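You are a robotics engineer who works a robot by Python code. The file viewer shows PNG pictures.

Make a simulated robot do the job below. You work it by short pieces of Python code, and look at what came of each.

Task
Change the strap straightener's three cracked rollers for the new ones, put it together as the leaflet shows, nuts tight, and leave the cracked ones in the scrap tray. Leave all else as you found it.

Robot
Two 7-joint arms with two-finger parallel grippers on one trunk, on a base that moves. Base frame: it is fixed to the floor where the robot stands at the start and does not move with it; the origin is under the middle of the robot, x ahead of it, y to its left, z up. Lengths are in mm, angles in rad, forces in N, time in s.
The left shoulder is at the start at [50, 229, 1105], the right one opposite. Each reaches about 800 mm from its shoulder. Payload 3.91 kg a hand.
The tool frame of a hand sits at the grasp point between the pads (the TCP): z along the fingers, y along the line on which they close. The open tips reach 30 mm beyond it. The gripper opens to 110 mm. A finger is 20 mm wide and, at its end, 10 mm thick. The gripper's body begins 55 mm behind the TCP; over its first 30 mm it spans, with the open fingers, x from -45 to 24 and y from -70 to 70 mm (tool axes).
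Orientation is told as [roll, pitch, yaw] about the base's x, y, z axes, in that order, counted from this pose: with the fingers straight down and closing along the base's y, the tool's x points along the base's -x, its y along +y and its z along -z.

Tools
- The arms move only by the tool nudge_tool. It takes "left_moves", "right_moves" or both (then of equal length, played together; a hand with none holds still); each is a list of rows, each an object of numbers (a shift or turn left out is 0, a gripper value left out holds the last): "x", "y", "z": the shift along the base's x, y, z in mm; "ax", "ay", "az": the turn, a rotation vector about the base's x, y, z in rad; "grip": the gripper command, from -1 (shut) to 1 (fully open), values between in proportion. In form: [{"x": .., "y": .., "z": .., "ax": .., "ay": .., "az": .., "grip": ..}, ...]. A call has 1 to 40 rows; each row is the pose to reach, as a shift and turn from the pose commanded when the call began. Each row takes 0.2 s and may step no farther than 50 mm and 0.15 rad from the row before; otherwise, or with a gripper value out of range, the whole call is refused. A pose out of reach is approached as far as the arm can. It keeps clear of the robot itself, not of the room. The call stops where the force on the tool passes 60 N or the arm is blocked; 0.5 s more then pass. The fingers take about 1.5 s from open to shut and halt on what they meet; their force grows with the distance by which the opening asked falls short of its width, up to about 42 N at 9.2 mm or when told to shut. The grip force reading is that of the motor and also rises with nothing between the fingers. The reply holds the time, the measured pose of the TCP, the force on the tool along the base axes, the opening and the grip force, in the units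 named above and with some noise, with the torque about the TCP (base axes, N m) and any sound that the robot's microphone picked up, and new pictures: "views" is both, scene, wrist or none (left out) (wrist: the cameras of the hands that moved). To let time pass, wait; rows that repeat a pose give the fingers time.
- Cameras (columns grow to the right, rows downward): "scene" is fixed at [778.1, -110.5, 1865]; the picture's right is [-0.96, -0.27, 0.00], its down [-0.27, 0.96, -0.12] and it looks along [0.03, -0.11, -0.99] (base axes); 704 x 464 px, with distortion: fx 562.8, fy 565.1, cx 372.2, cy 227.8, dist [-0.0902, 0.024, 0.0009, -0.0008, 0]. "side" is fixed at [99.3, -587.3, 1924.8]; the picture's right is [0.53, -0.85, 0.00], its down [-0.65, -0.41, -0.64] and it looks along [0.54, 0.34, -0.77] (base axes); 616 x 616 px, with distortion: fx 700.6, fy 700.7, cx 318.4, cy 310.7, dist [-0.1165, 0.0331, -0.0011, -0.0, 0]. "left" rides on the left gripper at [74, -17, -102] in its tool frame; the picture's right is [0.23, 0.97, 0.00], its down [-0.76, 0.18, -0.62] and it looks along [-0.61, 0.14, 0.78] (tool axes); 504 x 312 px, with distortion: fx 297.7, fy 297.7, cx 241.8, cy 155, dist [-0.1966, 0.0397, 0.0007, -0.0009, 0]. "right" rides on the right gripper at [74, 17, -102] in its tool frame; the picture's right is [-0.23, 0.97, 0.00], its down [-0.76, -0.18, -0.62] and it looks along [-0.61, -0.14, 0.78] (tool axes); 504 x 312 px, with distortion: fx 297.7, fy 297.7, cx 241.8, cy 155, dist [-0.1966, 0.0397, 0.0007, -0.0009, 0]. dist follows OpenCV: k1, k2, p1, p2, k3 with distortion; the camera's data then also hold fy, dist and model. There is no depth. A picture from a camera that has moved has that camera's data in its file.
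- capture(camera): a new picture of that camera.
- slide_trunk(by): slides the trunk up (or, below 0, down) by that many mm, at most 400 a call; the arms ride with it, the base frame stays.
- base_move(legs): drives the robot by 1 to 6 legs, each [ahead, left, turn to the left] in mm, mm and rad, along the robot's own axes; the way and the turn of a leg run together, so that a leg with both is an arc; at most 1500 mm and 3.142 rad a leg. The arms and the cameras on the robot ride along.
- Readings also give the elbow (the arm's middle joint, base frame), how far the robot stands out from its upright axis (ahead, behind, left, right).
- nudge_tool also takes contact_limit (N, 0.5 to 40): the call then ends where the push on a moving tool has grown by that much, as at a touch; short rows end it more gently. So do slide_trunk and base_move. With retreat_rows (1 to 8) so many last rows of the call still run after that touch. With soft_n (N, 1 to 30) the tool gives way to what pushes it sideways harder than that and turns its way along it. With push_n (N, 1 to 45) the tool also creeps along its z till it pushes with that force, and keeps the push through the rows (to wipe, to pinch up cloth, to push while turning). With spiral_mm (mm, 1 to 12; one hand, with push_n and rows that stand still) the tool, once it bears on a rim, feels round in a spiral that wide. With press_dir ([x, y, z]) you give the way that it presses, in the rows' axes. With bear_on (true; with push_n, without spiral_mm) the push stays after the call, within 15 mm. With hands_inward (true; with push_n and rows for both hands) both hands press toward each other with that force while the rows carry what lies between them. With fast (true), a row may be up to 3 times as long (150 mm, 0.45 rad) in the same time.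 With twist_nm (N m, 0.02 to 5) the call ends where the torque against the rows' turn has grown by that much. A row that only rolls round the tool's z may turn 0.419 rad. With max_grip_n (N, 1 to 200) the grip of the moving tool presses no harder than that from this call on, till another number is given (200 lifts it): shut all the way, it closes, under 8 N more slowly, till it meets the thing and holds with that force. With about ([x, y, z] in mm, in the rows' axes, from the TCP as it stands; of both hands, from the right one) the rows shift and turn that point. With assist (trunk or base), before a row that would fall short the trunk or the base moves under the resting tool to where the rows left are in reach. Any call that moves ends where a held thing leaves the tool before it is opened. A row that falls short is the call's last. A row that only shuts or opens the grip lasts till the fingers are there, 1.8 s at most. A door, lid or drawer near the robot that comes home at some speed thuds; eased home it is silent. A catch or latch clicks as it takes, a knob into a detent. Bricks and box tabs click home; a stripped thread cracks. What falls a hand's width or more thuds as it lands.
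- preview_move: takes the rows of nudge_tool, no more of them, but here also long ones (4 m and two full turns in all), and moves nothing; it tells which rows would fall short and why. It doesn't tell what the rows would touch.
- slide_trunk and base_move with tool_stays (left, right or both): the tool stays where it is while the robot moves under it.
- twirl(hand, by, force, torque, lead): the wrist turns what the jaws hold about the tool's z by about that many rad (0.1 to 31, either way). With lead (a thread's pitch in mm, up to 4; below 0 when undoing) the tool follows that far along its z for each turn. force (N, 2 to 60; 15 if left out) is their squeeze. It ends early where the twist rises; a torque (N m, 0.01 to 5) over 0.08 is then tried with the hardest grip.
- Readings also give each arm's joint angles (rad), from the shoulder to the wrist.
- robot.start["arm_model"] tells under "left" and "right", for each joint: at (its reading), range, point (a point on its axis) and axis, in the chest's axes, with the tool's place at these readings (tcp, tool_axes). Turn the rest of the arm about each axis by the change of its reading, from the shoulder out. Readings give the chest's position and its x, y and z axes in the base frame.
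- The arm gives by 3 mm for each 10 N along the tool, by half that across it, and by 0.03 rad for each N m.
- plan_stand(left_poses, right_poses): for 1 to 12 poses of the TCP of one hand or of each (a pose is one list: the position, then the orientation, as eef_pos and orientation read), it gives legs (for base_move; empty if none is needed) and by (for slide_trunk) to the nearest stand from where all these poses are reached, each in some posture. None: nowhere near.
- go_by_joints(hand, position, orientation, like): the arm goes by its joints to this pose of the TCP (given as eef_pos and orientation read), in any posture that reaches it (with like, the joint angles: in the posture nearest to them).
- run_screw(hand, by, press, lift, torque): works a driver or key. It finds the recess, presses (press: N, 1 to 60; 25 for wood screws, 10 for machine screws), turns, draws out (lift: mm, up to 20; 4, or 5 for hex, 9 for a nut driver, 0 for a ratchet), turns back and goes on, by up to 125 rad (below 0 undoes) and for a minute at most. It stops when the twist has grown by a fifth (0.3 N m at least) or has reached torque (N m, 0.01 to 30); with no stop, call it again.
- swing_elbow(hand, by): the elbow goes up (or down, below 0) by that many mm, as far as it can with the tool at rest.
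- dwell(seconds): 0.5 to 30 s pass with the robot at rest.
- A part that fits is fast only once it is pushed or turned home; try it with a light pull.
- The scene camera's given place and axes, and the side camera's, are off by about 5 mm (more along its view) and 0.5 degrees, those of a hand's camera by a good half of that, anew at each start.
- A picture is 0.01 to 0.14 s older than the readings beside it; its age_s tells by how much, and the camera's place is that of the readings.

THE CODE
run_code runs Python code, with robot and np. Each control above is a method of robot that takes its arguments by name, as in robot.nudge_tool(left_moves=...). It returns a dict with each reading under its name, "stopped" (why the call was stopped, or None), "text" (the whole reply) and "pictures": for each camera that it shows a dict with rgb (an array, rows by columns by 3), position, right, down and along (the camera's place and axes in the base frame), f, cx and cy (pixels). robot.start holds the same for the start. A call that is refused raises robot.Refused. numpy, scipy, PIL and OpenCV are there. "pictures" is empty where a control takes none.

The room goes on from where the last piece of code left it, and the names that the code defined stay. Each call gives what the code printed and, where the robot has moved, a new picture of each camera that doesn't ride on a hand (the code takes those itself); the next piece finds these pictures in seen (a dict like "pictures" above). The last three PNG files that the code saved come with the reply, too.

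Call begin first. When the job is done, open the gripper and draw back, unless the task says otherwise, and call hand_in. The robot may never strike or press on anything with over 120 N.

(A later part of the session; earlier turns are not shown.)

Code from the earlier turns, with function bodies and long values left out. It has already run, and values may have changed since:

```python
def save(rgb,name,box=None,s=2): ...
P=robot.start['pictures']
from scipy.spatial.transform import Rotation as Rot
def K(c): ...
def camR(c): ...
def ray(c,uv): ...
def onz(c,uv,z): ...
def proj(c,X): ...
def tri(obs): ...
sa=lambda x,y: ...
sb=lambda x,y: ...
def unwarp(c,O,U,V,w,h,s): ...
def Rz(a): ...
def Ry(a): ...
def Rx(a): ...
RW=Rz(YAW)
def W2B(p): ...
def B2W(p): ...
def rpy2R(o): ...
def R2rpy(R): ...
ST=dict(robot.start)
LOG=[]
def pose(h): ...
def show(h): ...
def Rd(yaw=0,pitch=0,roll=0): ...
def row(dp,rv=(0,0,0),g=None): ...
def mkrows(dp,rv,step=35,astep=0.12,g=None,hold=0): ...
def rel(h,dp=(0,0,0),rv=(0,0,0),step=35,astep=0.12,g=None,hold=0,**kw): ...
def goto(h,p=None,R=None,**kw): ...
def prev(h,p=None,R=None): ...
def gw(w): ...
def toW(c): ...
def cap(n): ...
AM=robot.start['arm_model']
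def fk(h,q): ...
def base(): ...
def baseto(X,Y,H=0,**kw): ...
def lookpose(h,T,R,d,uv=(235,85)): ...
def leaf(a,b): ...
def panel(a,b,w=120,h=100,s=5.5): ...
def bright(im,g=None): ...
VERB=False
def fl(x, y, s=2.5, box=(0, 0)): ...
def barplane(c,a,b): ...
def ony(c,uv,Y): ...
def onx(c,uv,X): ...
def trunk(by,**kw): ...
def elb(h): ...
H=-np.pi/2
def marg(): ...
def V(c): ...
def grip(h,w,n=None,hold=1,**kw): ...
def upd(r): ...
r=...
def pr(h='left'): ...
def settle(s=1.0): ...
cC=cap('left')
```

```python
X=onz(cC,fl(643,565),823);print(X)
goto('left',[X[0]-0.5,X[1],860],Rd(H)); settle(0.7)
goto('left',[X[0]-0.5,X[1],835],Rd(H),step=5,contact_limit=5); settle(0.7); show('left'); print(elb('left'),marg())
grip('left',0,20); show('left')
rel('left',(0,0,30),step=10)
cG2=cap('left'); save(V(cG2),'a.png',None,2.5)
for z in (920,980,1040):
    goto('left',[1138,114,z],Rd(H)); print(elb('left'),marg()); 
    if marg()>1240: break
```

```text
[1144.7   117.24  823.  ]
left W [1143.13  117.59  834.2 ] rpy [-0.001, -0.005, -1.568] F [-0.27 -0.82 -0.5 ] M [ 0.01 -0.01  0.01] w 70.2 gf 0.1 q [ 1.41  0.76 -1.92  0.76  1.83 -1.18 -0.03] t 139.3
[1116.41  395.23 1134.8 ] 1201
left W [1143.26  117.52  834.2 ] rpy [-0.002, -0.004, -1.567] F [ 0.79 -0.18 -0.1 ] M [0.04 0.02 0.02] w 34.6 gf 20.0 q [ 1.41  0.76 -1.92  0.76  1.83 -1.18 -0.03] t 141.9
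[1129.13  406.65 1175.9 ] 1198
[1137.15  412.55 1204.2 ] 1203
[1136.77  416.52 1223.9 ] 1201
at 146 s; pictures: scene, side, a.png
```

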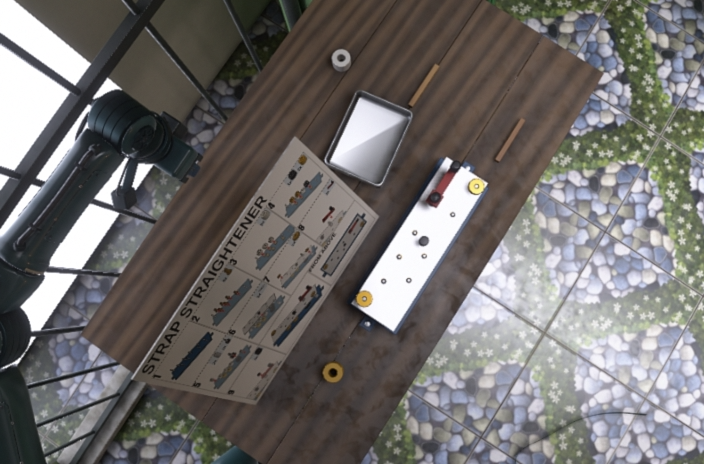

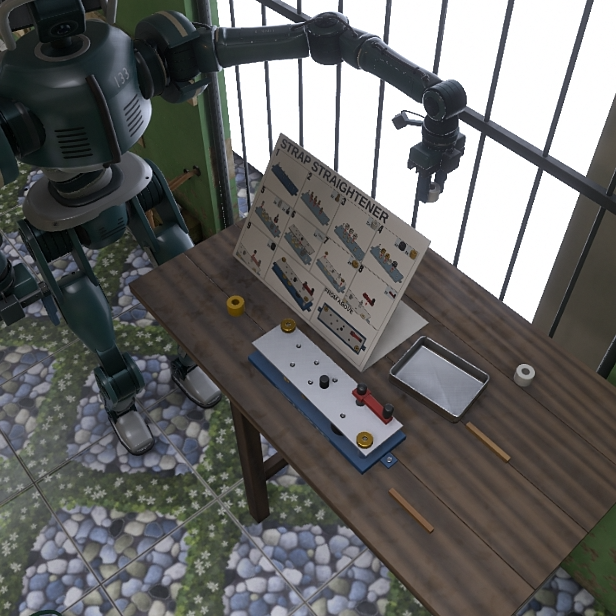

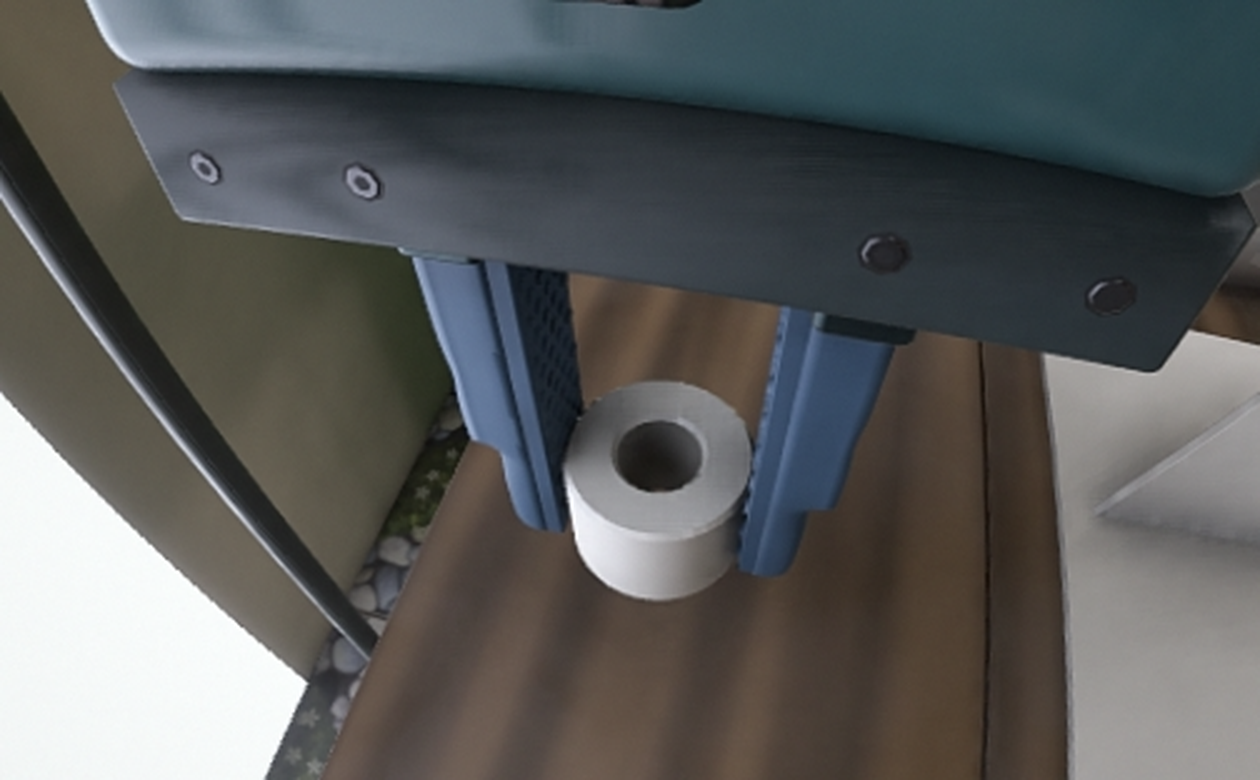

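```python
trunk(90)
goto('left',[1120,114,1155],Rd(H)); show('left')
goto('left',[930,170,1155],Rd(H)); show('left'); print(elb('left'),marg())
baseto(640,900,H)
baseto(180,900,H)
baseto(180,900,0)
baseto(180,60,0); show('left'); show('right')
```

```text
chest z 1267.3 [-488.0, 15.0]
left W [1119.35  112.61 1155.7 ] rpy [0.001, 0.009, -1.57] F [0. 0. 0.] M [-0.03  0.   -0.02] w 34.6 gf 20.3 q [ 1.87  0.81 -1.88  0.93  1.78 -1.62  0.1 ] t 148.6
left W [ 929.97  171.68 1154.1 ] rpy [0.002, -0.003, -1.567] F [-0.26  0.86 -0.3 ] M [-0.03 -0.02  0.02] w 34.6 gf 19.6 q [ 1.91  0.76 -1.84  1.53  1.81 -1.55  0.74] t 150.3
[1118.47  409.35 1346.4 ] 1188
base (np.float64(640.09707133272), np.float64(900.1352949814128), -1.5750000000000002) [559.0, 295.0, 499.0, 572.0]
base (np.float64(174.95078054555538), np.float64(901.7809458990033), -1.5750000000000002) [560.0, 295.0, 499.0, 571.0]
base (np.float64(183.5584590038041), np.float64(900.6505160872051), -0.015000000000000013) [561.0, 295.0, 498.0, 572.0]
base (np.float64(181.73226694779294), np.float64(55.096670952210374), 0.0020000000000000018) [560.0, 295.0, 499.0, 572.0]
left W [ 696.7   302.75 1153.7 ] rpy [-0.001, 0.0, 0.009] F [ 0.38  0.12 -0.5 ] M [0.   0.02 0.03] w 34.6 gf 19.5 q [ 1.91  0.76 -1.84  1.53  1.81 -1.55  0.74] t 169.4
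right W [ 572.38 -272.73 1146.1 ] rpy [-0.001, -0.006, 0.004] F [-0.49 -0.46 -0.2 ] M [ 0.02 -0.01  0.03] w 110.0 gf 0.0 q [-0.52  2.06  0.53  2.03  1.93 -1.34  0.67] t 169.4
at 169 s; pictures: scene, side
```

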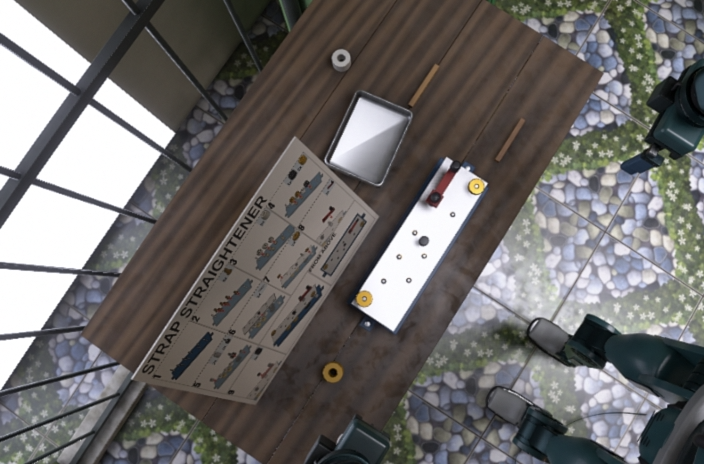

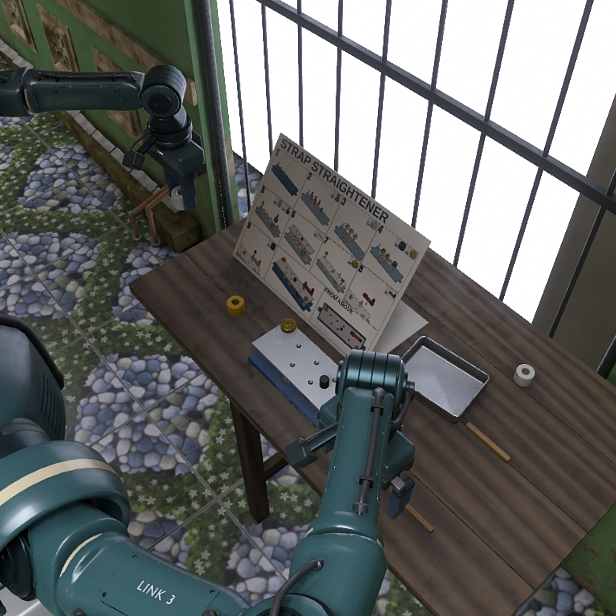

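```python
trunk(-130)
goto('left',[690,245,900],Rd(0)); 
goto('left',[690,245,845],Rd(0)); settle(0.6)
r=rel('left',(0,0,-16),step=2,contact_limit=3); show('left')
grip('left',65)
rel('left',(0,0,70),step=20)
goto('left',[620,330,1020],Rd(0));
prev('left',[480,470,1000],Rd(0))
goto('left',[480,470,1000],Rd(0)); show('left'); print(elb('left'),ST['stands out'])
show('right')
```

```text
chest z 1140.4 [-360.0, 143.0]
STOPPED: stopped in row 8 (left hand): the force on the tool changed by as much as was asked; the commanded pose now li
left W [689.85 246.9  835.  ] rpy [0.002, -0.001, -0.001] F [ 0.14  0.57 -0.5 ] M [-0.02 -0.04  0.03] w 34.6 gf 20.4 q [ 1.56  0.61 -1.94  1.5   1.58 -1.2   0.88] t 176.3
every row is in reach
left W [ 478.73  467.89 1001.  ] rpy [0.005, -0.005, -0.002] F [ 0.23 -1.08 -0.1 ] M [0.02 0.03 0.01] w 65.2 gf 0.2 q [ 1.98  1.71 -1.77  2.22  1.64 -1.76  0.52] t 182.0
[ 211.87  596.63 1135.  ] [433.0, 295.0, 600.0, 572.0]
right W [ 572.18 -273.11 1016.9 ] rpy [0.001, -0.004, 0.004] F [ 1.04  0.01 -0.1 ] M [-0.01  0.03  0.01] w 110.0 gf 0.0 q [-0.53  2.06  0.53  2.03  1.92 -1.34  0.67] t 182.0
at 182 s; pictures: scene, side
```

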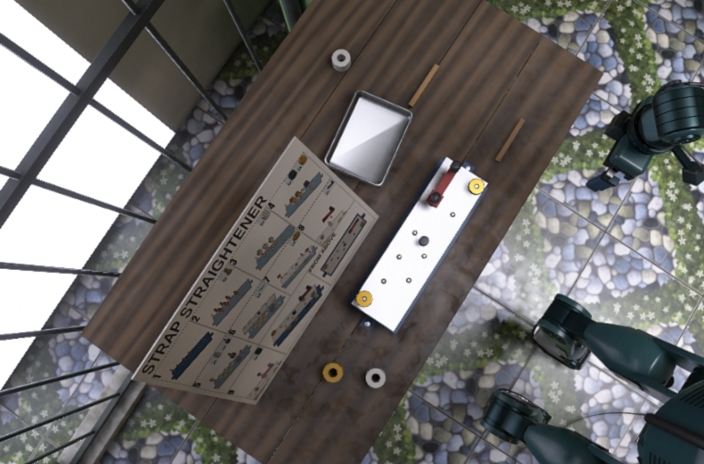

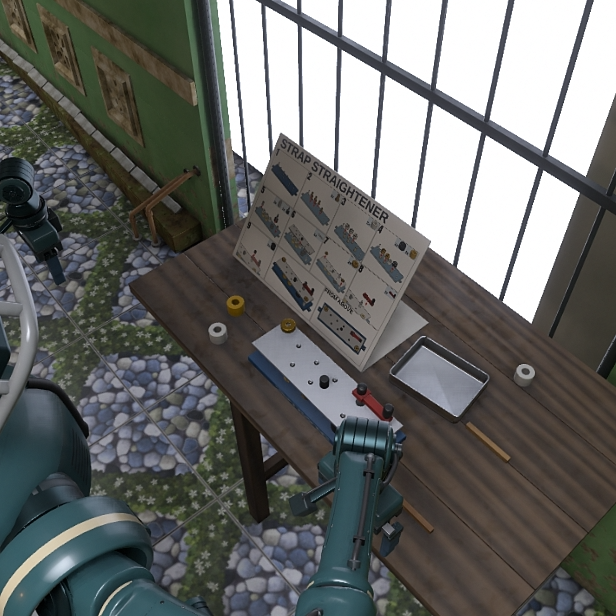

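```python
baseto(440,0,0,contact_limit=15)
prev('right',[1070,-220,834],Rd(0))
goto('right',[1020,-225,930],Rd(0),g=gw(70)); settle(0.7); cA=cap('right')
goto('right',[1068,-222,890],Rd(0)); settle(0.7); show('right'); cB=cap('right')
save(np.vstack([V(cA),V(cB)]),'a.png',None,2)
```

```text
STOPPED: stopped in leg 1: the robot was blocked (the scanner: something stands in the base's way); the commanded pose 
  >> stops so far: 1
base (np.float64(425.8412291518258), np.float64(7.868135386621963), 0.0020000000000000018) [433.0, 295.0, 600.0, 572.0]
right hand would fall short: row 7, 8, 9, 10 (row 7: joint 1, 2 at its end (1 is at the shoulder); short by 34.0 mm and 0.0 rad; another posture of the arm reaches the last pose; with assist the robot looks for a place from which the rows are in reach)
  >> right hand out of reach, approached as far as the arm can: row 6 (row 6: joint 1, 2 at its end (1 is at the shoulder); short by 15.0 mm and 0.0 rad)
  >> stops so far: 1
  >> stops so far: 1
  >> right hand out of reach, approached as far as the arm can: row 1 (row 1: joint 1, 2 at its end (1 is at the shoulder); short by 28.0 mm and 0.0 rad)
  >> stops so far: 1
  >> stops so far: 1
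right W [ 977.76 -246.55  945.6 ] rpy [-0.004, -0.001, -0.0] F [ 0.56 -0.46  0.2 ] M [-0.   -0.02  0.02] w 70.1 gf 0.0 q [-1.16  2.56  0.84  1.35  2.04 -1.2   0.56] t 194.0
at 194 s; pictures: scene, side, a.png
```

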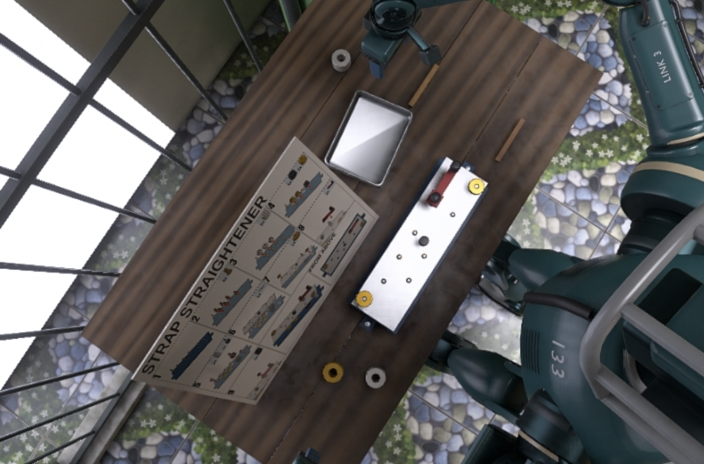

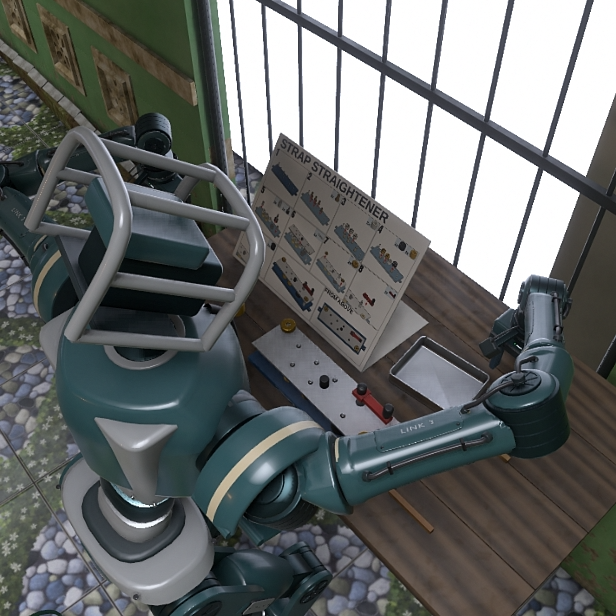

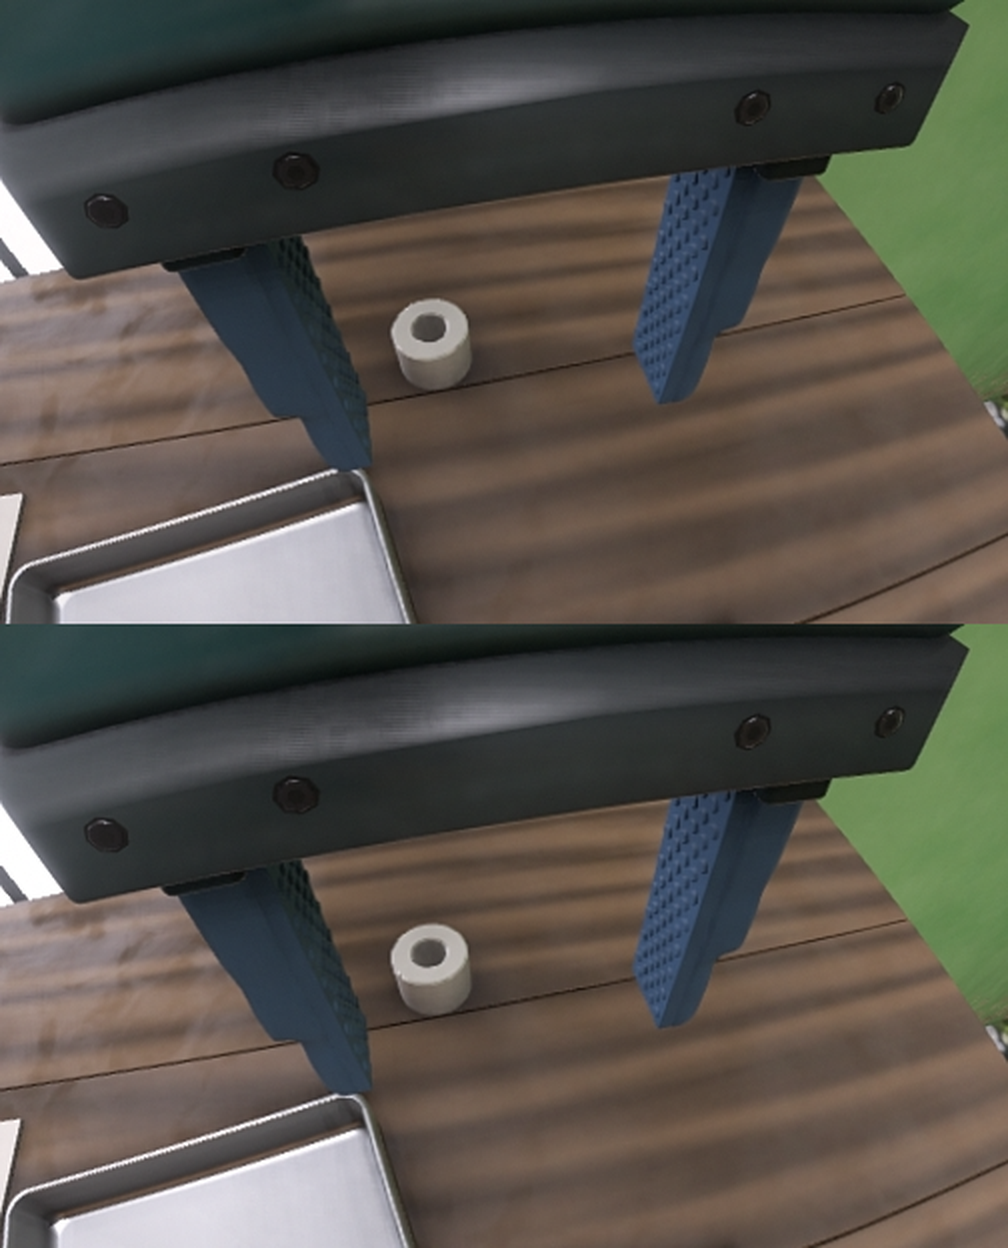

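```python
def upd(r):
    for k,v in r.items():
        if k not in('pictures',): ST[k]=v
    LOG.append({k:v for k,v in r.items() if k not in('pictures',)})
    if r.get('stopped'): print('STOPPED:',r['stopped'][:110])
    for l in r['text'].split('\n'):
        k=l.split(':')[0]
        if k not in robot.start and not l.startswith('at ') and not l.startswith('stopped in') and not l.startswith('stops so far') and (VERB or ('joints allow a turn' not in l and 'mean force' not in l)): print('  >>',l)
    return r
W1=onz(cB,fl(429,953-624,2),823);print(W1)
from scipy.optimize import least_squares
def ik(h,p,R,q0,w=3.0):
    lo,hi=np.array(AM[h]['range']).T
    def f(q):
        t,Rq,_,_=fk(h,q); return np.r_[t-p,200*Rot.from_matrix(Rq@R.T).as_rotvec(),w*(q-q0)]
    s=least_squares(f,np.clip(q0,lo+.01,hi-.01),bounds=(lo,hi)); return s.x,np.linalg.norm(s.fun[:6]),fk(h,s.x)[2][3]
goto('right',[830,-330,1030],Rd(0)); show('right')
baseto(200,80,0); show('right')
for q0 in ([1.6,0.9,-1.9,1.7,1.6,-1.3,0.6],[1.6,0.9,-1.9,1.7,1.6,-1.3,-0.6],[1.6,0.9,1.9,1.7,-1.6,-1.3,-0.6]):
    print(ik('right',np.array([420,-330,-110.]),Rd(0),np.array(q0)))
```

```text
[1078.29 -223.13  823.  ]
right W [ 829.98 -329.22 1030.4 ] rpy [0.007, -0.005, 0.001] F [ 0.52  0.68 -0.5 ] M [-0.02  0.02  0.  ] w 70.1 gf 0.1 q [-0.63  2.04  0.68  1.95  1.92 -1.43  0.64] t 195.6
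base (np.float64(201.02572385746467), np.float64(80.55767094189342), 0.0050000000000000044) [450.0, 295.0, 600.0, 573.0]
right W [ 603.79 -257.16 1030.9 ] rpy [0.007, -0.002, -0.001] F [-0.91  0.24 -0.1 ] M [ 0.02 -0.03  0.04] w 70.1 gf 0.0 q [-0.64  2.04  0.68  1.95  1.92 -1.43  0.64] t 197.6
(array([ 1.93,  1.18, -1.74,  1.88,  1.75, -1.68,  0.7 ]), np.float64(0.023876561735086982), array([ 180.08, -507.57,   44.51]))
(array([ 1.96,  1.17, -1.79,  1.88,  1.76, -1.66,  0.7 ]), np.float64(0.08245201486099765), array([ 179.28, -507.27,   48.58]))
(array([ 2.44, -0.4 ,  2.4 ,  1.88, -2.3 , -1.07, -0.94]), np.float64(0.11709284109027092), array([ 249.72, -120.3 ,  211.66]))
at 198 s; pictures: scene, side
```

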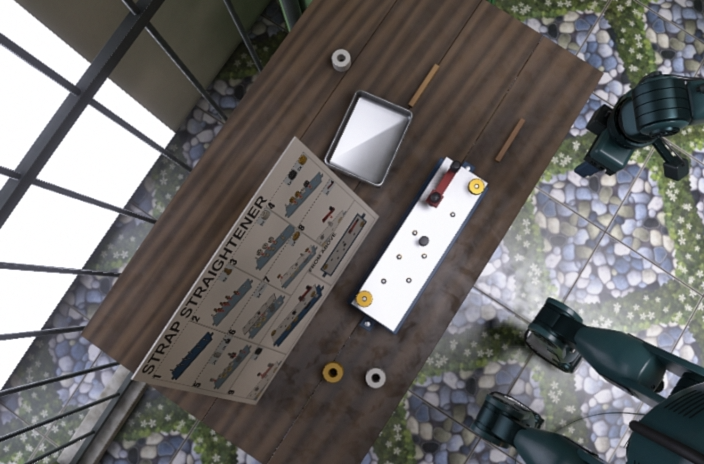

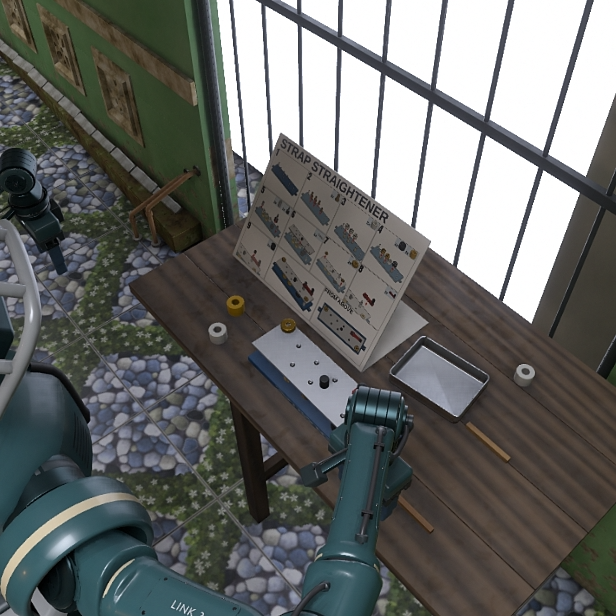

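```python
def gbj(h,p,R,like=None):
    kw={} if like is None else {'like':[float(x) for x in like]}
    return upd(robot.go_by_joints(hand=h,position=[float(x) for x in W2B(p)],orientation=[float(x) for x in R2rpy(RW@R)],**kw))
try:
    gbj('right',[600,-270,1030],Rd(0),[1.93,1.18,-1.9,1.88,1.75,-1.6,0.7]); show('right'); print(elb('right'))
except robot.Refused as e: print(e)
```

```text
right W [ 598.94 -270.35 1030.6 ] rpy [-0.002, -0.002, 0.001] F [-0.49 -0.78 -0.5 ] M [-0.   -0.02  0.01] w 70.1 gf 0.0 q [ 1.96  1.27 -1.77  1.95  1.73 -1.68  0.68] t 203.2
[ 355.82 -440.24 1182.5 ]
at 203 s; pictures: scene, side
```

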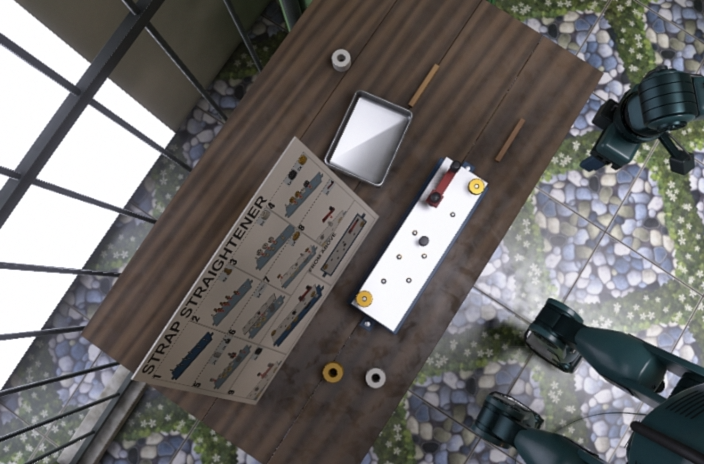

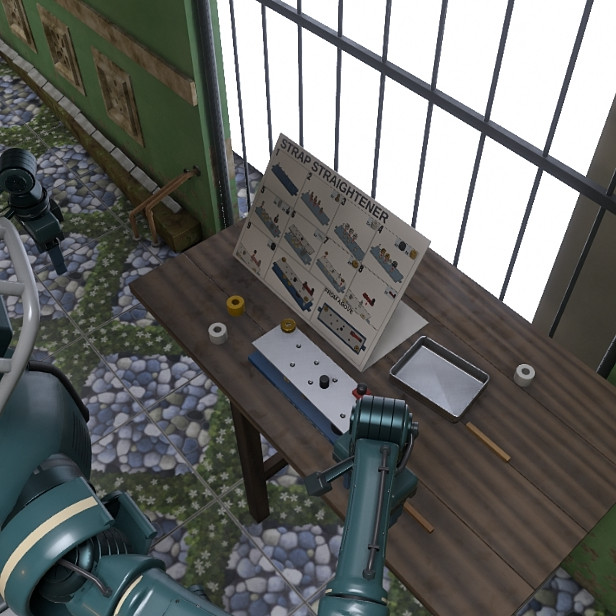

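```python
baseto(410,5,0)
Rt=Rd(0,-0.3)
prev('right',[1071,-223,836],Rt)
goto('right',[1000,-223,930],Rt); 
goto('right',[1058,-223,880],Rt); settle(0.8); show('right'); cB=cap('right'); save(V(cB),'a.png',None,2.5)
```

```text
base (np.float64(409.1601443647413), np.float64(3.5994809937134473), 0.0050000000000000044) [448.0, 295.0, 600.0, 584.0]
every row is in reach
right W [1056.57 -224.52  880.5 ] rpy [0.005, -0.303, 0.002] F [1.56 0.37 0.3 ] M [ 0.04 -0.02 -0.01] w 70.1 gf 0.0 q [ 1.53  0.51 -1.79  1.06  1.49 -1.09  0.6 ] t 209.3
at 209 s; pictures: scene, side, a.png
```

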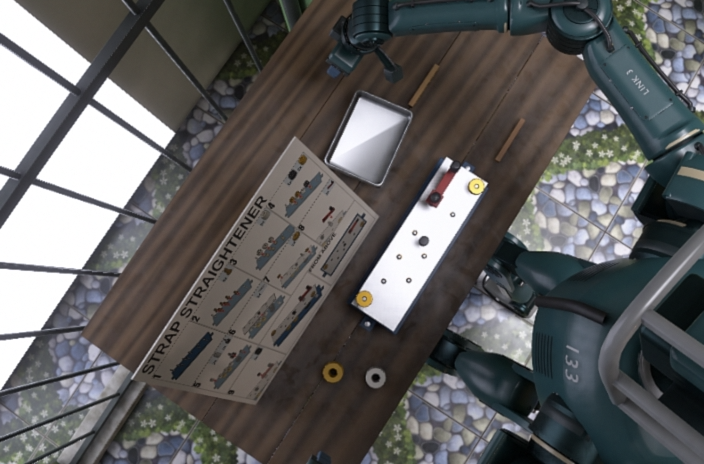

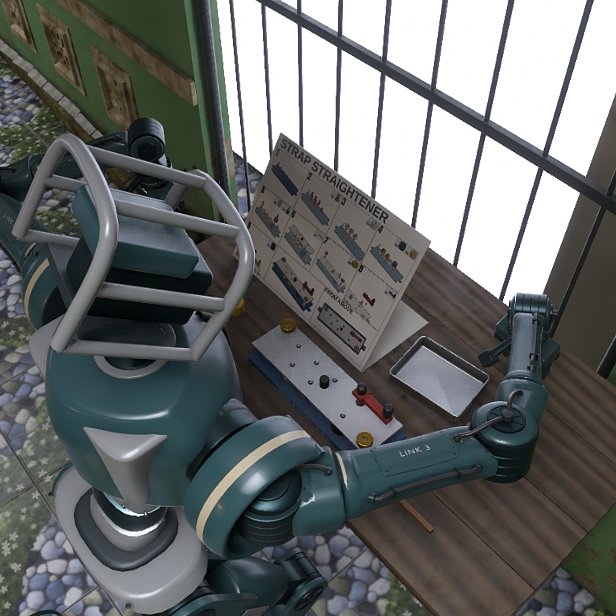

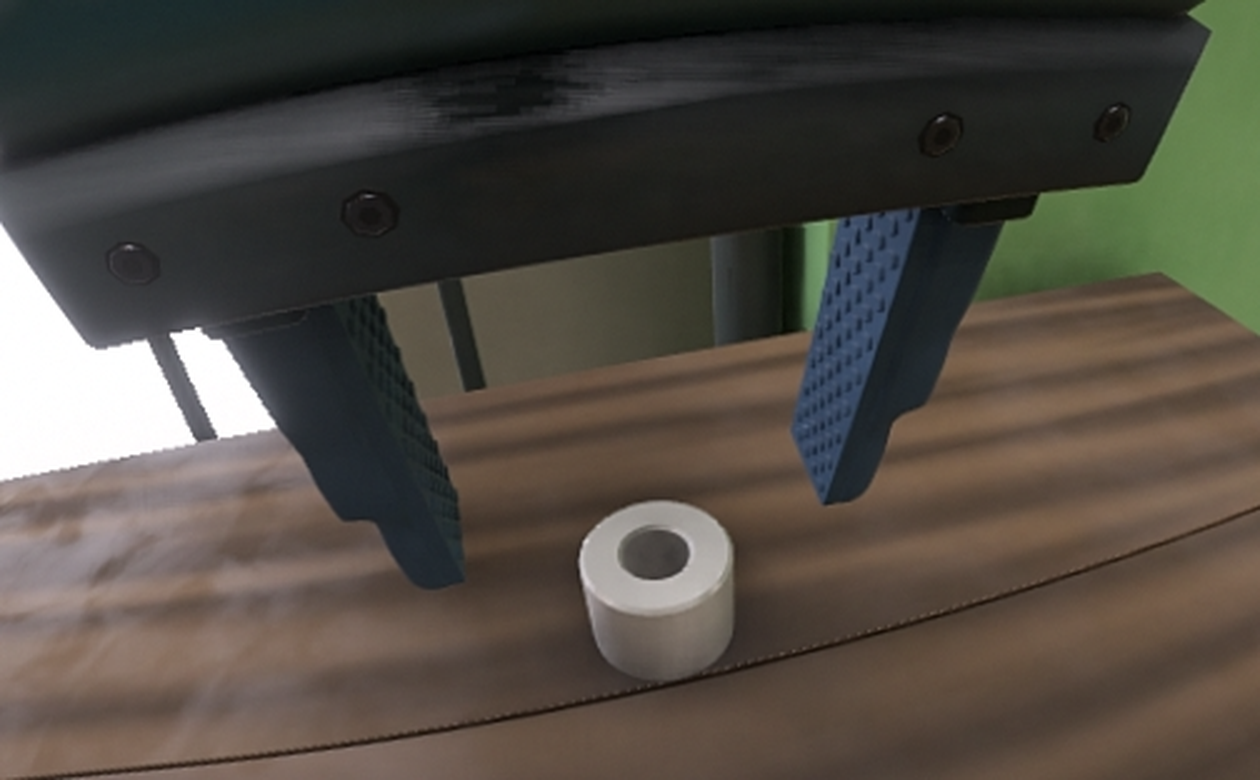

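```python
c0=toW(P['right']); print('wall foot',onz(c0,(2,122),0),onz(c0,(52,124),0),'can',onz(c0,(100,60),150))
X=onz(cB,fl(654,552),823);print(X)
goto('right',[X[0]-7,X[1],836],Rt,step=6,contact_limit=5); settle(0.7); show('right')
grip('right',0,20); show('right')
rel('right',(0,0,70),step=15); show('right')
c=cap('right'); save(V(c),'a.png',None,2)
```

```text
wall foot [ 1233.48 -1433.6      0.  ] [ 1236.91 -1121.64     0.  ] can [ 845.52 -718.97  150.  ]
[1077.88 -224.28  823.  ]
right W [1071.68 -223.35  835.3 ] rpy [-0.004, -0.303, 0.005] F [-0.12  0.38 -0.3 ] M [-0.01  0.01 -0.02] w 70.1 gf 0.1 q [ 1.45  0.41 -1.82  0.88  1.51 -1.    0.53] t 212.2
right W [1071.74 -223.54  835.5 ] rpy [-0.003, -0.304, -0.002] F [-0.42 -0.34  0.2 ] M [ 0.02 -0.   -0.01] w 34.9 gf 20.2 q [ 1.45  0.41 -1.82  0.88  1.51 -1.    0.54] t 214.6
right W [1070.96 -224.4   907.1 ] rpy [-0.003, -0.303, -0.001] F [0.59 0.81 0.4 ] M [ 0.    0.02 -0.02] w 35.4 gf 20.1 q [ 1.56  0.47 -1.77  0.98  1.51 -1.14  0.56] t 216.0
at 216 s; pictures: scene, side, a.png
```

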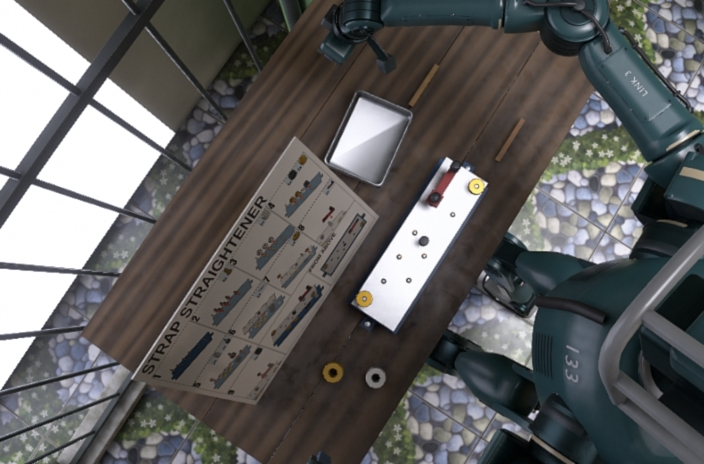

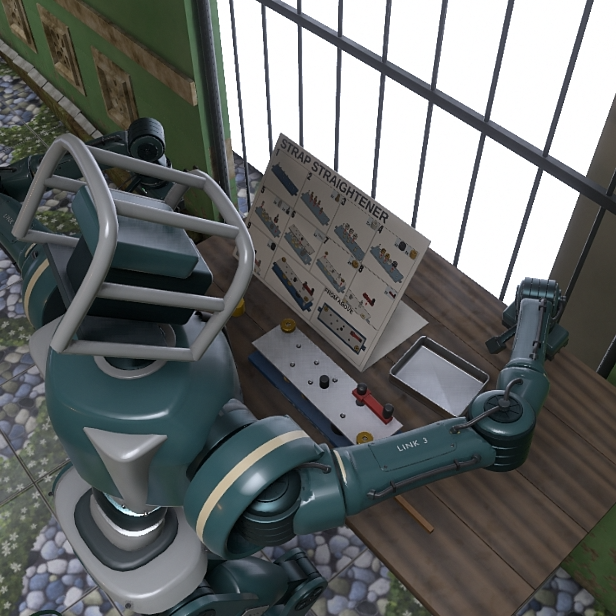

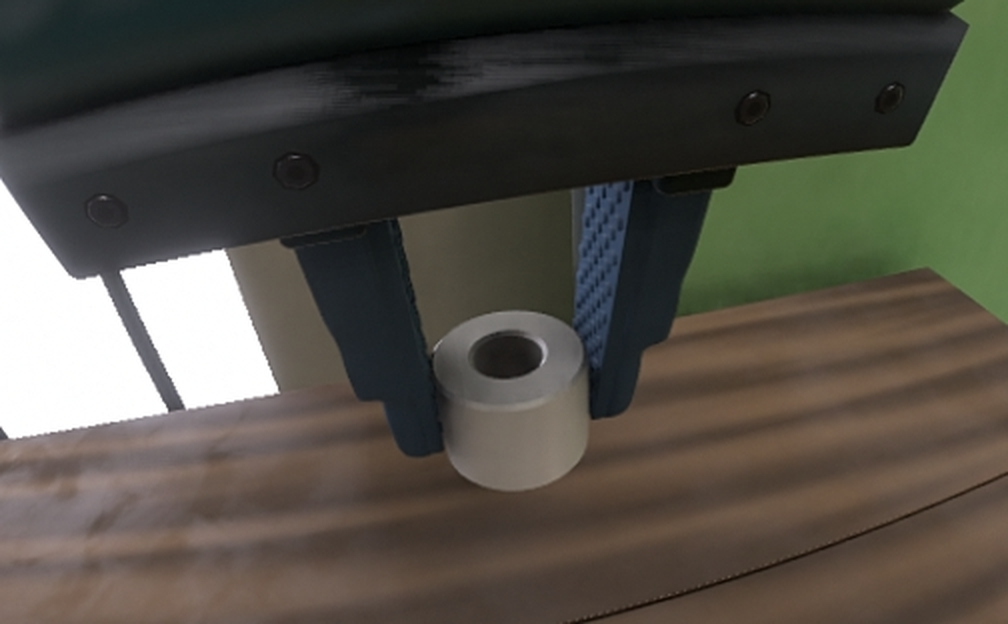

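```python
goto('right',[960,-300,980],Rt)
baseto(320,80,0)
goto('right',[800,-430,900],Rt); 
goto('right',[800,-430,846],Rt); settle(0.6)
r=rel('right',(0,0,-16),step=2,contact_limit=3); show('right')
grip('right',65)
rel('right',(0,0,70),step=20)
goto('right',[760,-250,1000],Rd(0),g=1); settle(0.7); show('right')
c=cap('right'); save(V(c),'a.png',None,2)
```

```text
base (np.float64(322.9937253100142), np.float64(77.72807350217246), -0.0010000000000000009) [576.0, 295.0, 600.0, 535.0]
STOPPED: stopped in row 8 (right hand): the force on the tool changed by as much as was asked; the commanded pose now l
right W [ 801.62 -430.97  835.4 ] rpy [-0.001, -0.295, 0.008] F [ 0.24 -0.45 -0.5 ] M [ 0.02 -0.02  0.  ] w 35.4 gf 20.2 q [ 1.47  1.32 -1.86  1.44  1.55 -0.89  0.14] t 224.8
right W [ 760.96 -250.26  999.  ] rpy [-0.001, -0.001, -0.001] F [ 0.09 -0.29  0.  ] M [-0.01 -0.04  0.  ] w 109.8 gf 0.0 q [ 1.77  1.15 -1.68  1.83  1.67 -1.62  0.68] t 229.5
at 229 s; pictures: scene, side, a.png
```

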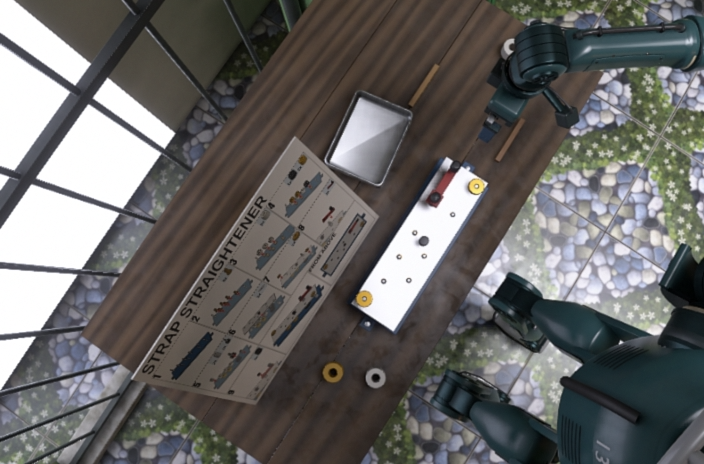

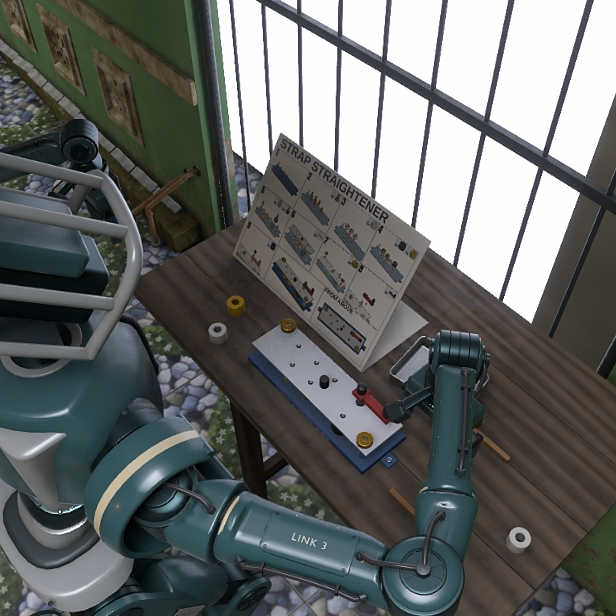

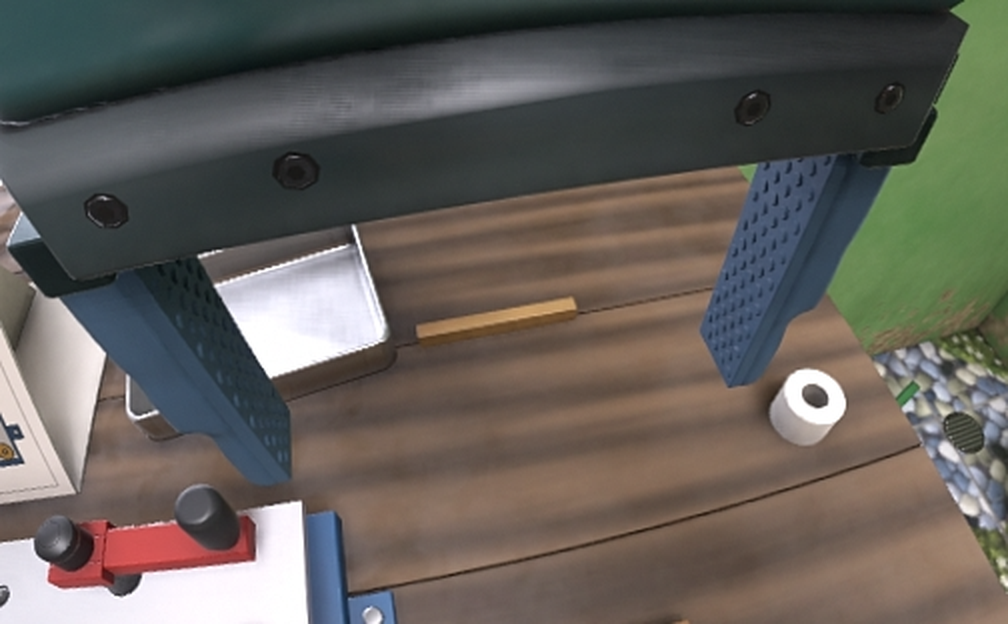

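```python
SV=[]
def shot(h,p,R,**kw):
    goto(h,p,R,**kw); settle(1.0); return cap(h)
for p,y in [([740,-110,965],0),([750,-40,960],0),([750,60,935],0),([750,100,935],0.7),([750,30,935],1.4),([750,-90,965],1.4),([750,-90,965],2.2),([750,-100,965],-0.8),([750,20,935],-0.8),([750,60,935],-1.5),([750,-70,965],-1.5)]:
    p0,_=pose('right')
    if p[2]>p0[2]+5: goto('right',[p0[0],p0[1],p[2]])
    elif p[2]<p0[2]-5: goto('right',[p[0],p[1],p0[2]],Rd(y))
    if abs(y-R2rpy(pose('right')[1])[2])>2.5: goto('right',None,Rd((y+R2rpy(pose('right')[1])[2])/2))
    SV.append(shot('right',p,Rd(y)))
show('right')
def grid(ims,n=2):
    ims=list(ims)
    while len(ims)%n: ims.append(np.zeros_like(ims[0]))
    return np.vstack([np.hstack(ims[i:i+n]) for i in range(0,len(ims),n)])
save(grid([V(c) for c in SV[:6]]),'a.png',None,1.4);save(grid([V(c) for c in SV[6:]]),'b.png',None,1.4)
```

```text
right W [748.31 -69.86 962.6 ] rpy [0.001, -0.003, -1.502] F [0.2  1.73 0.7 ] M [ 0.01  0.01 -0.02] w 109.8 gf 0.0 q [ 1.73  0.71 -1.74  1.9   1.66 -1.47  2.68] t 263.6
at 264 s; pictures: scene, side, a.png, b.png
```

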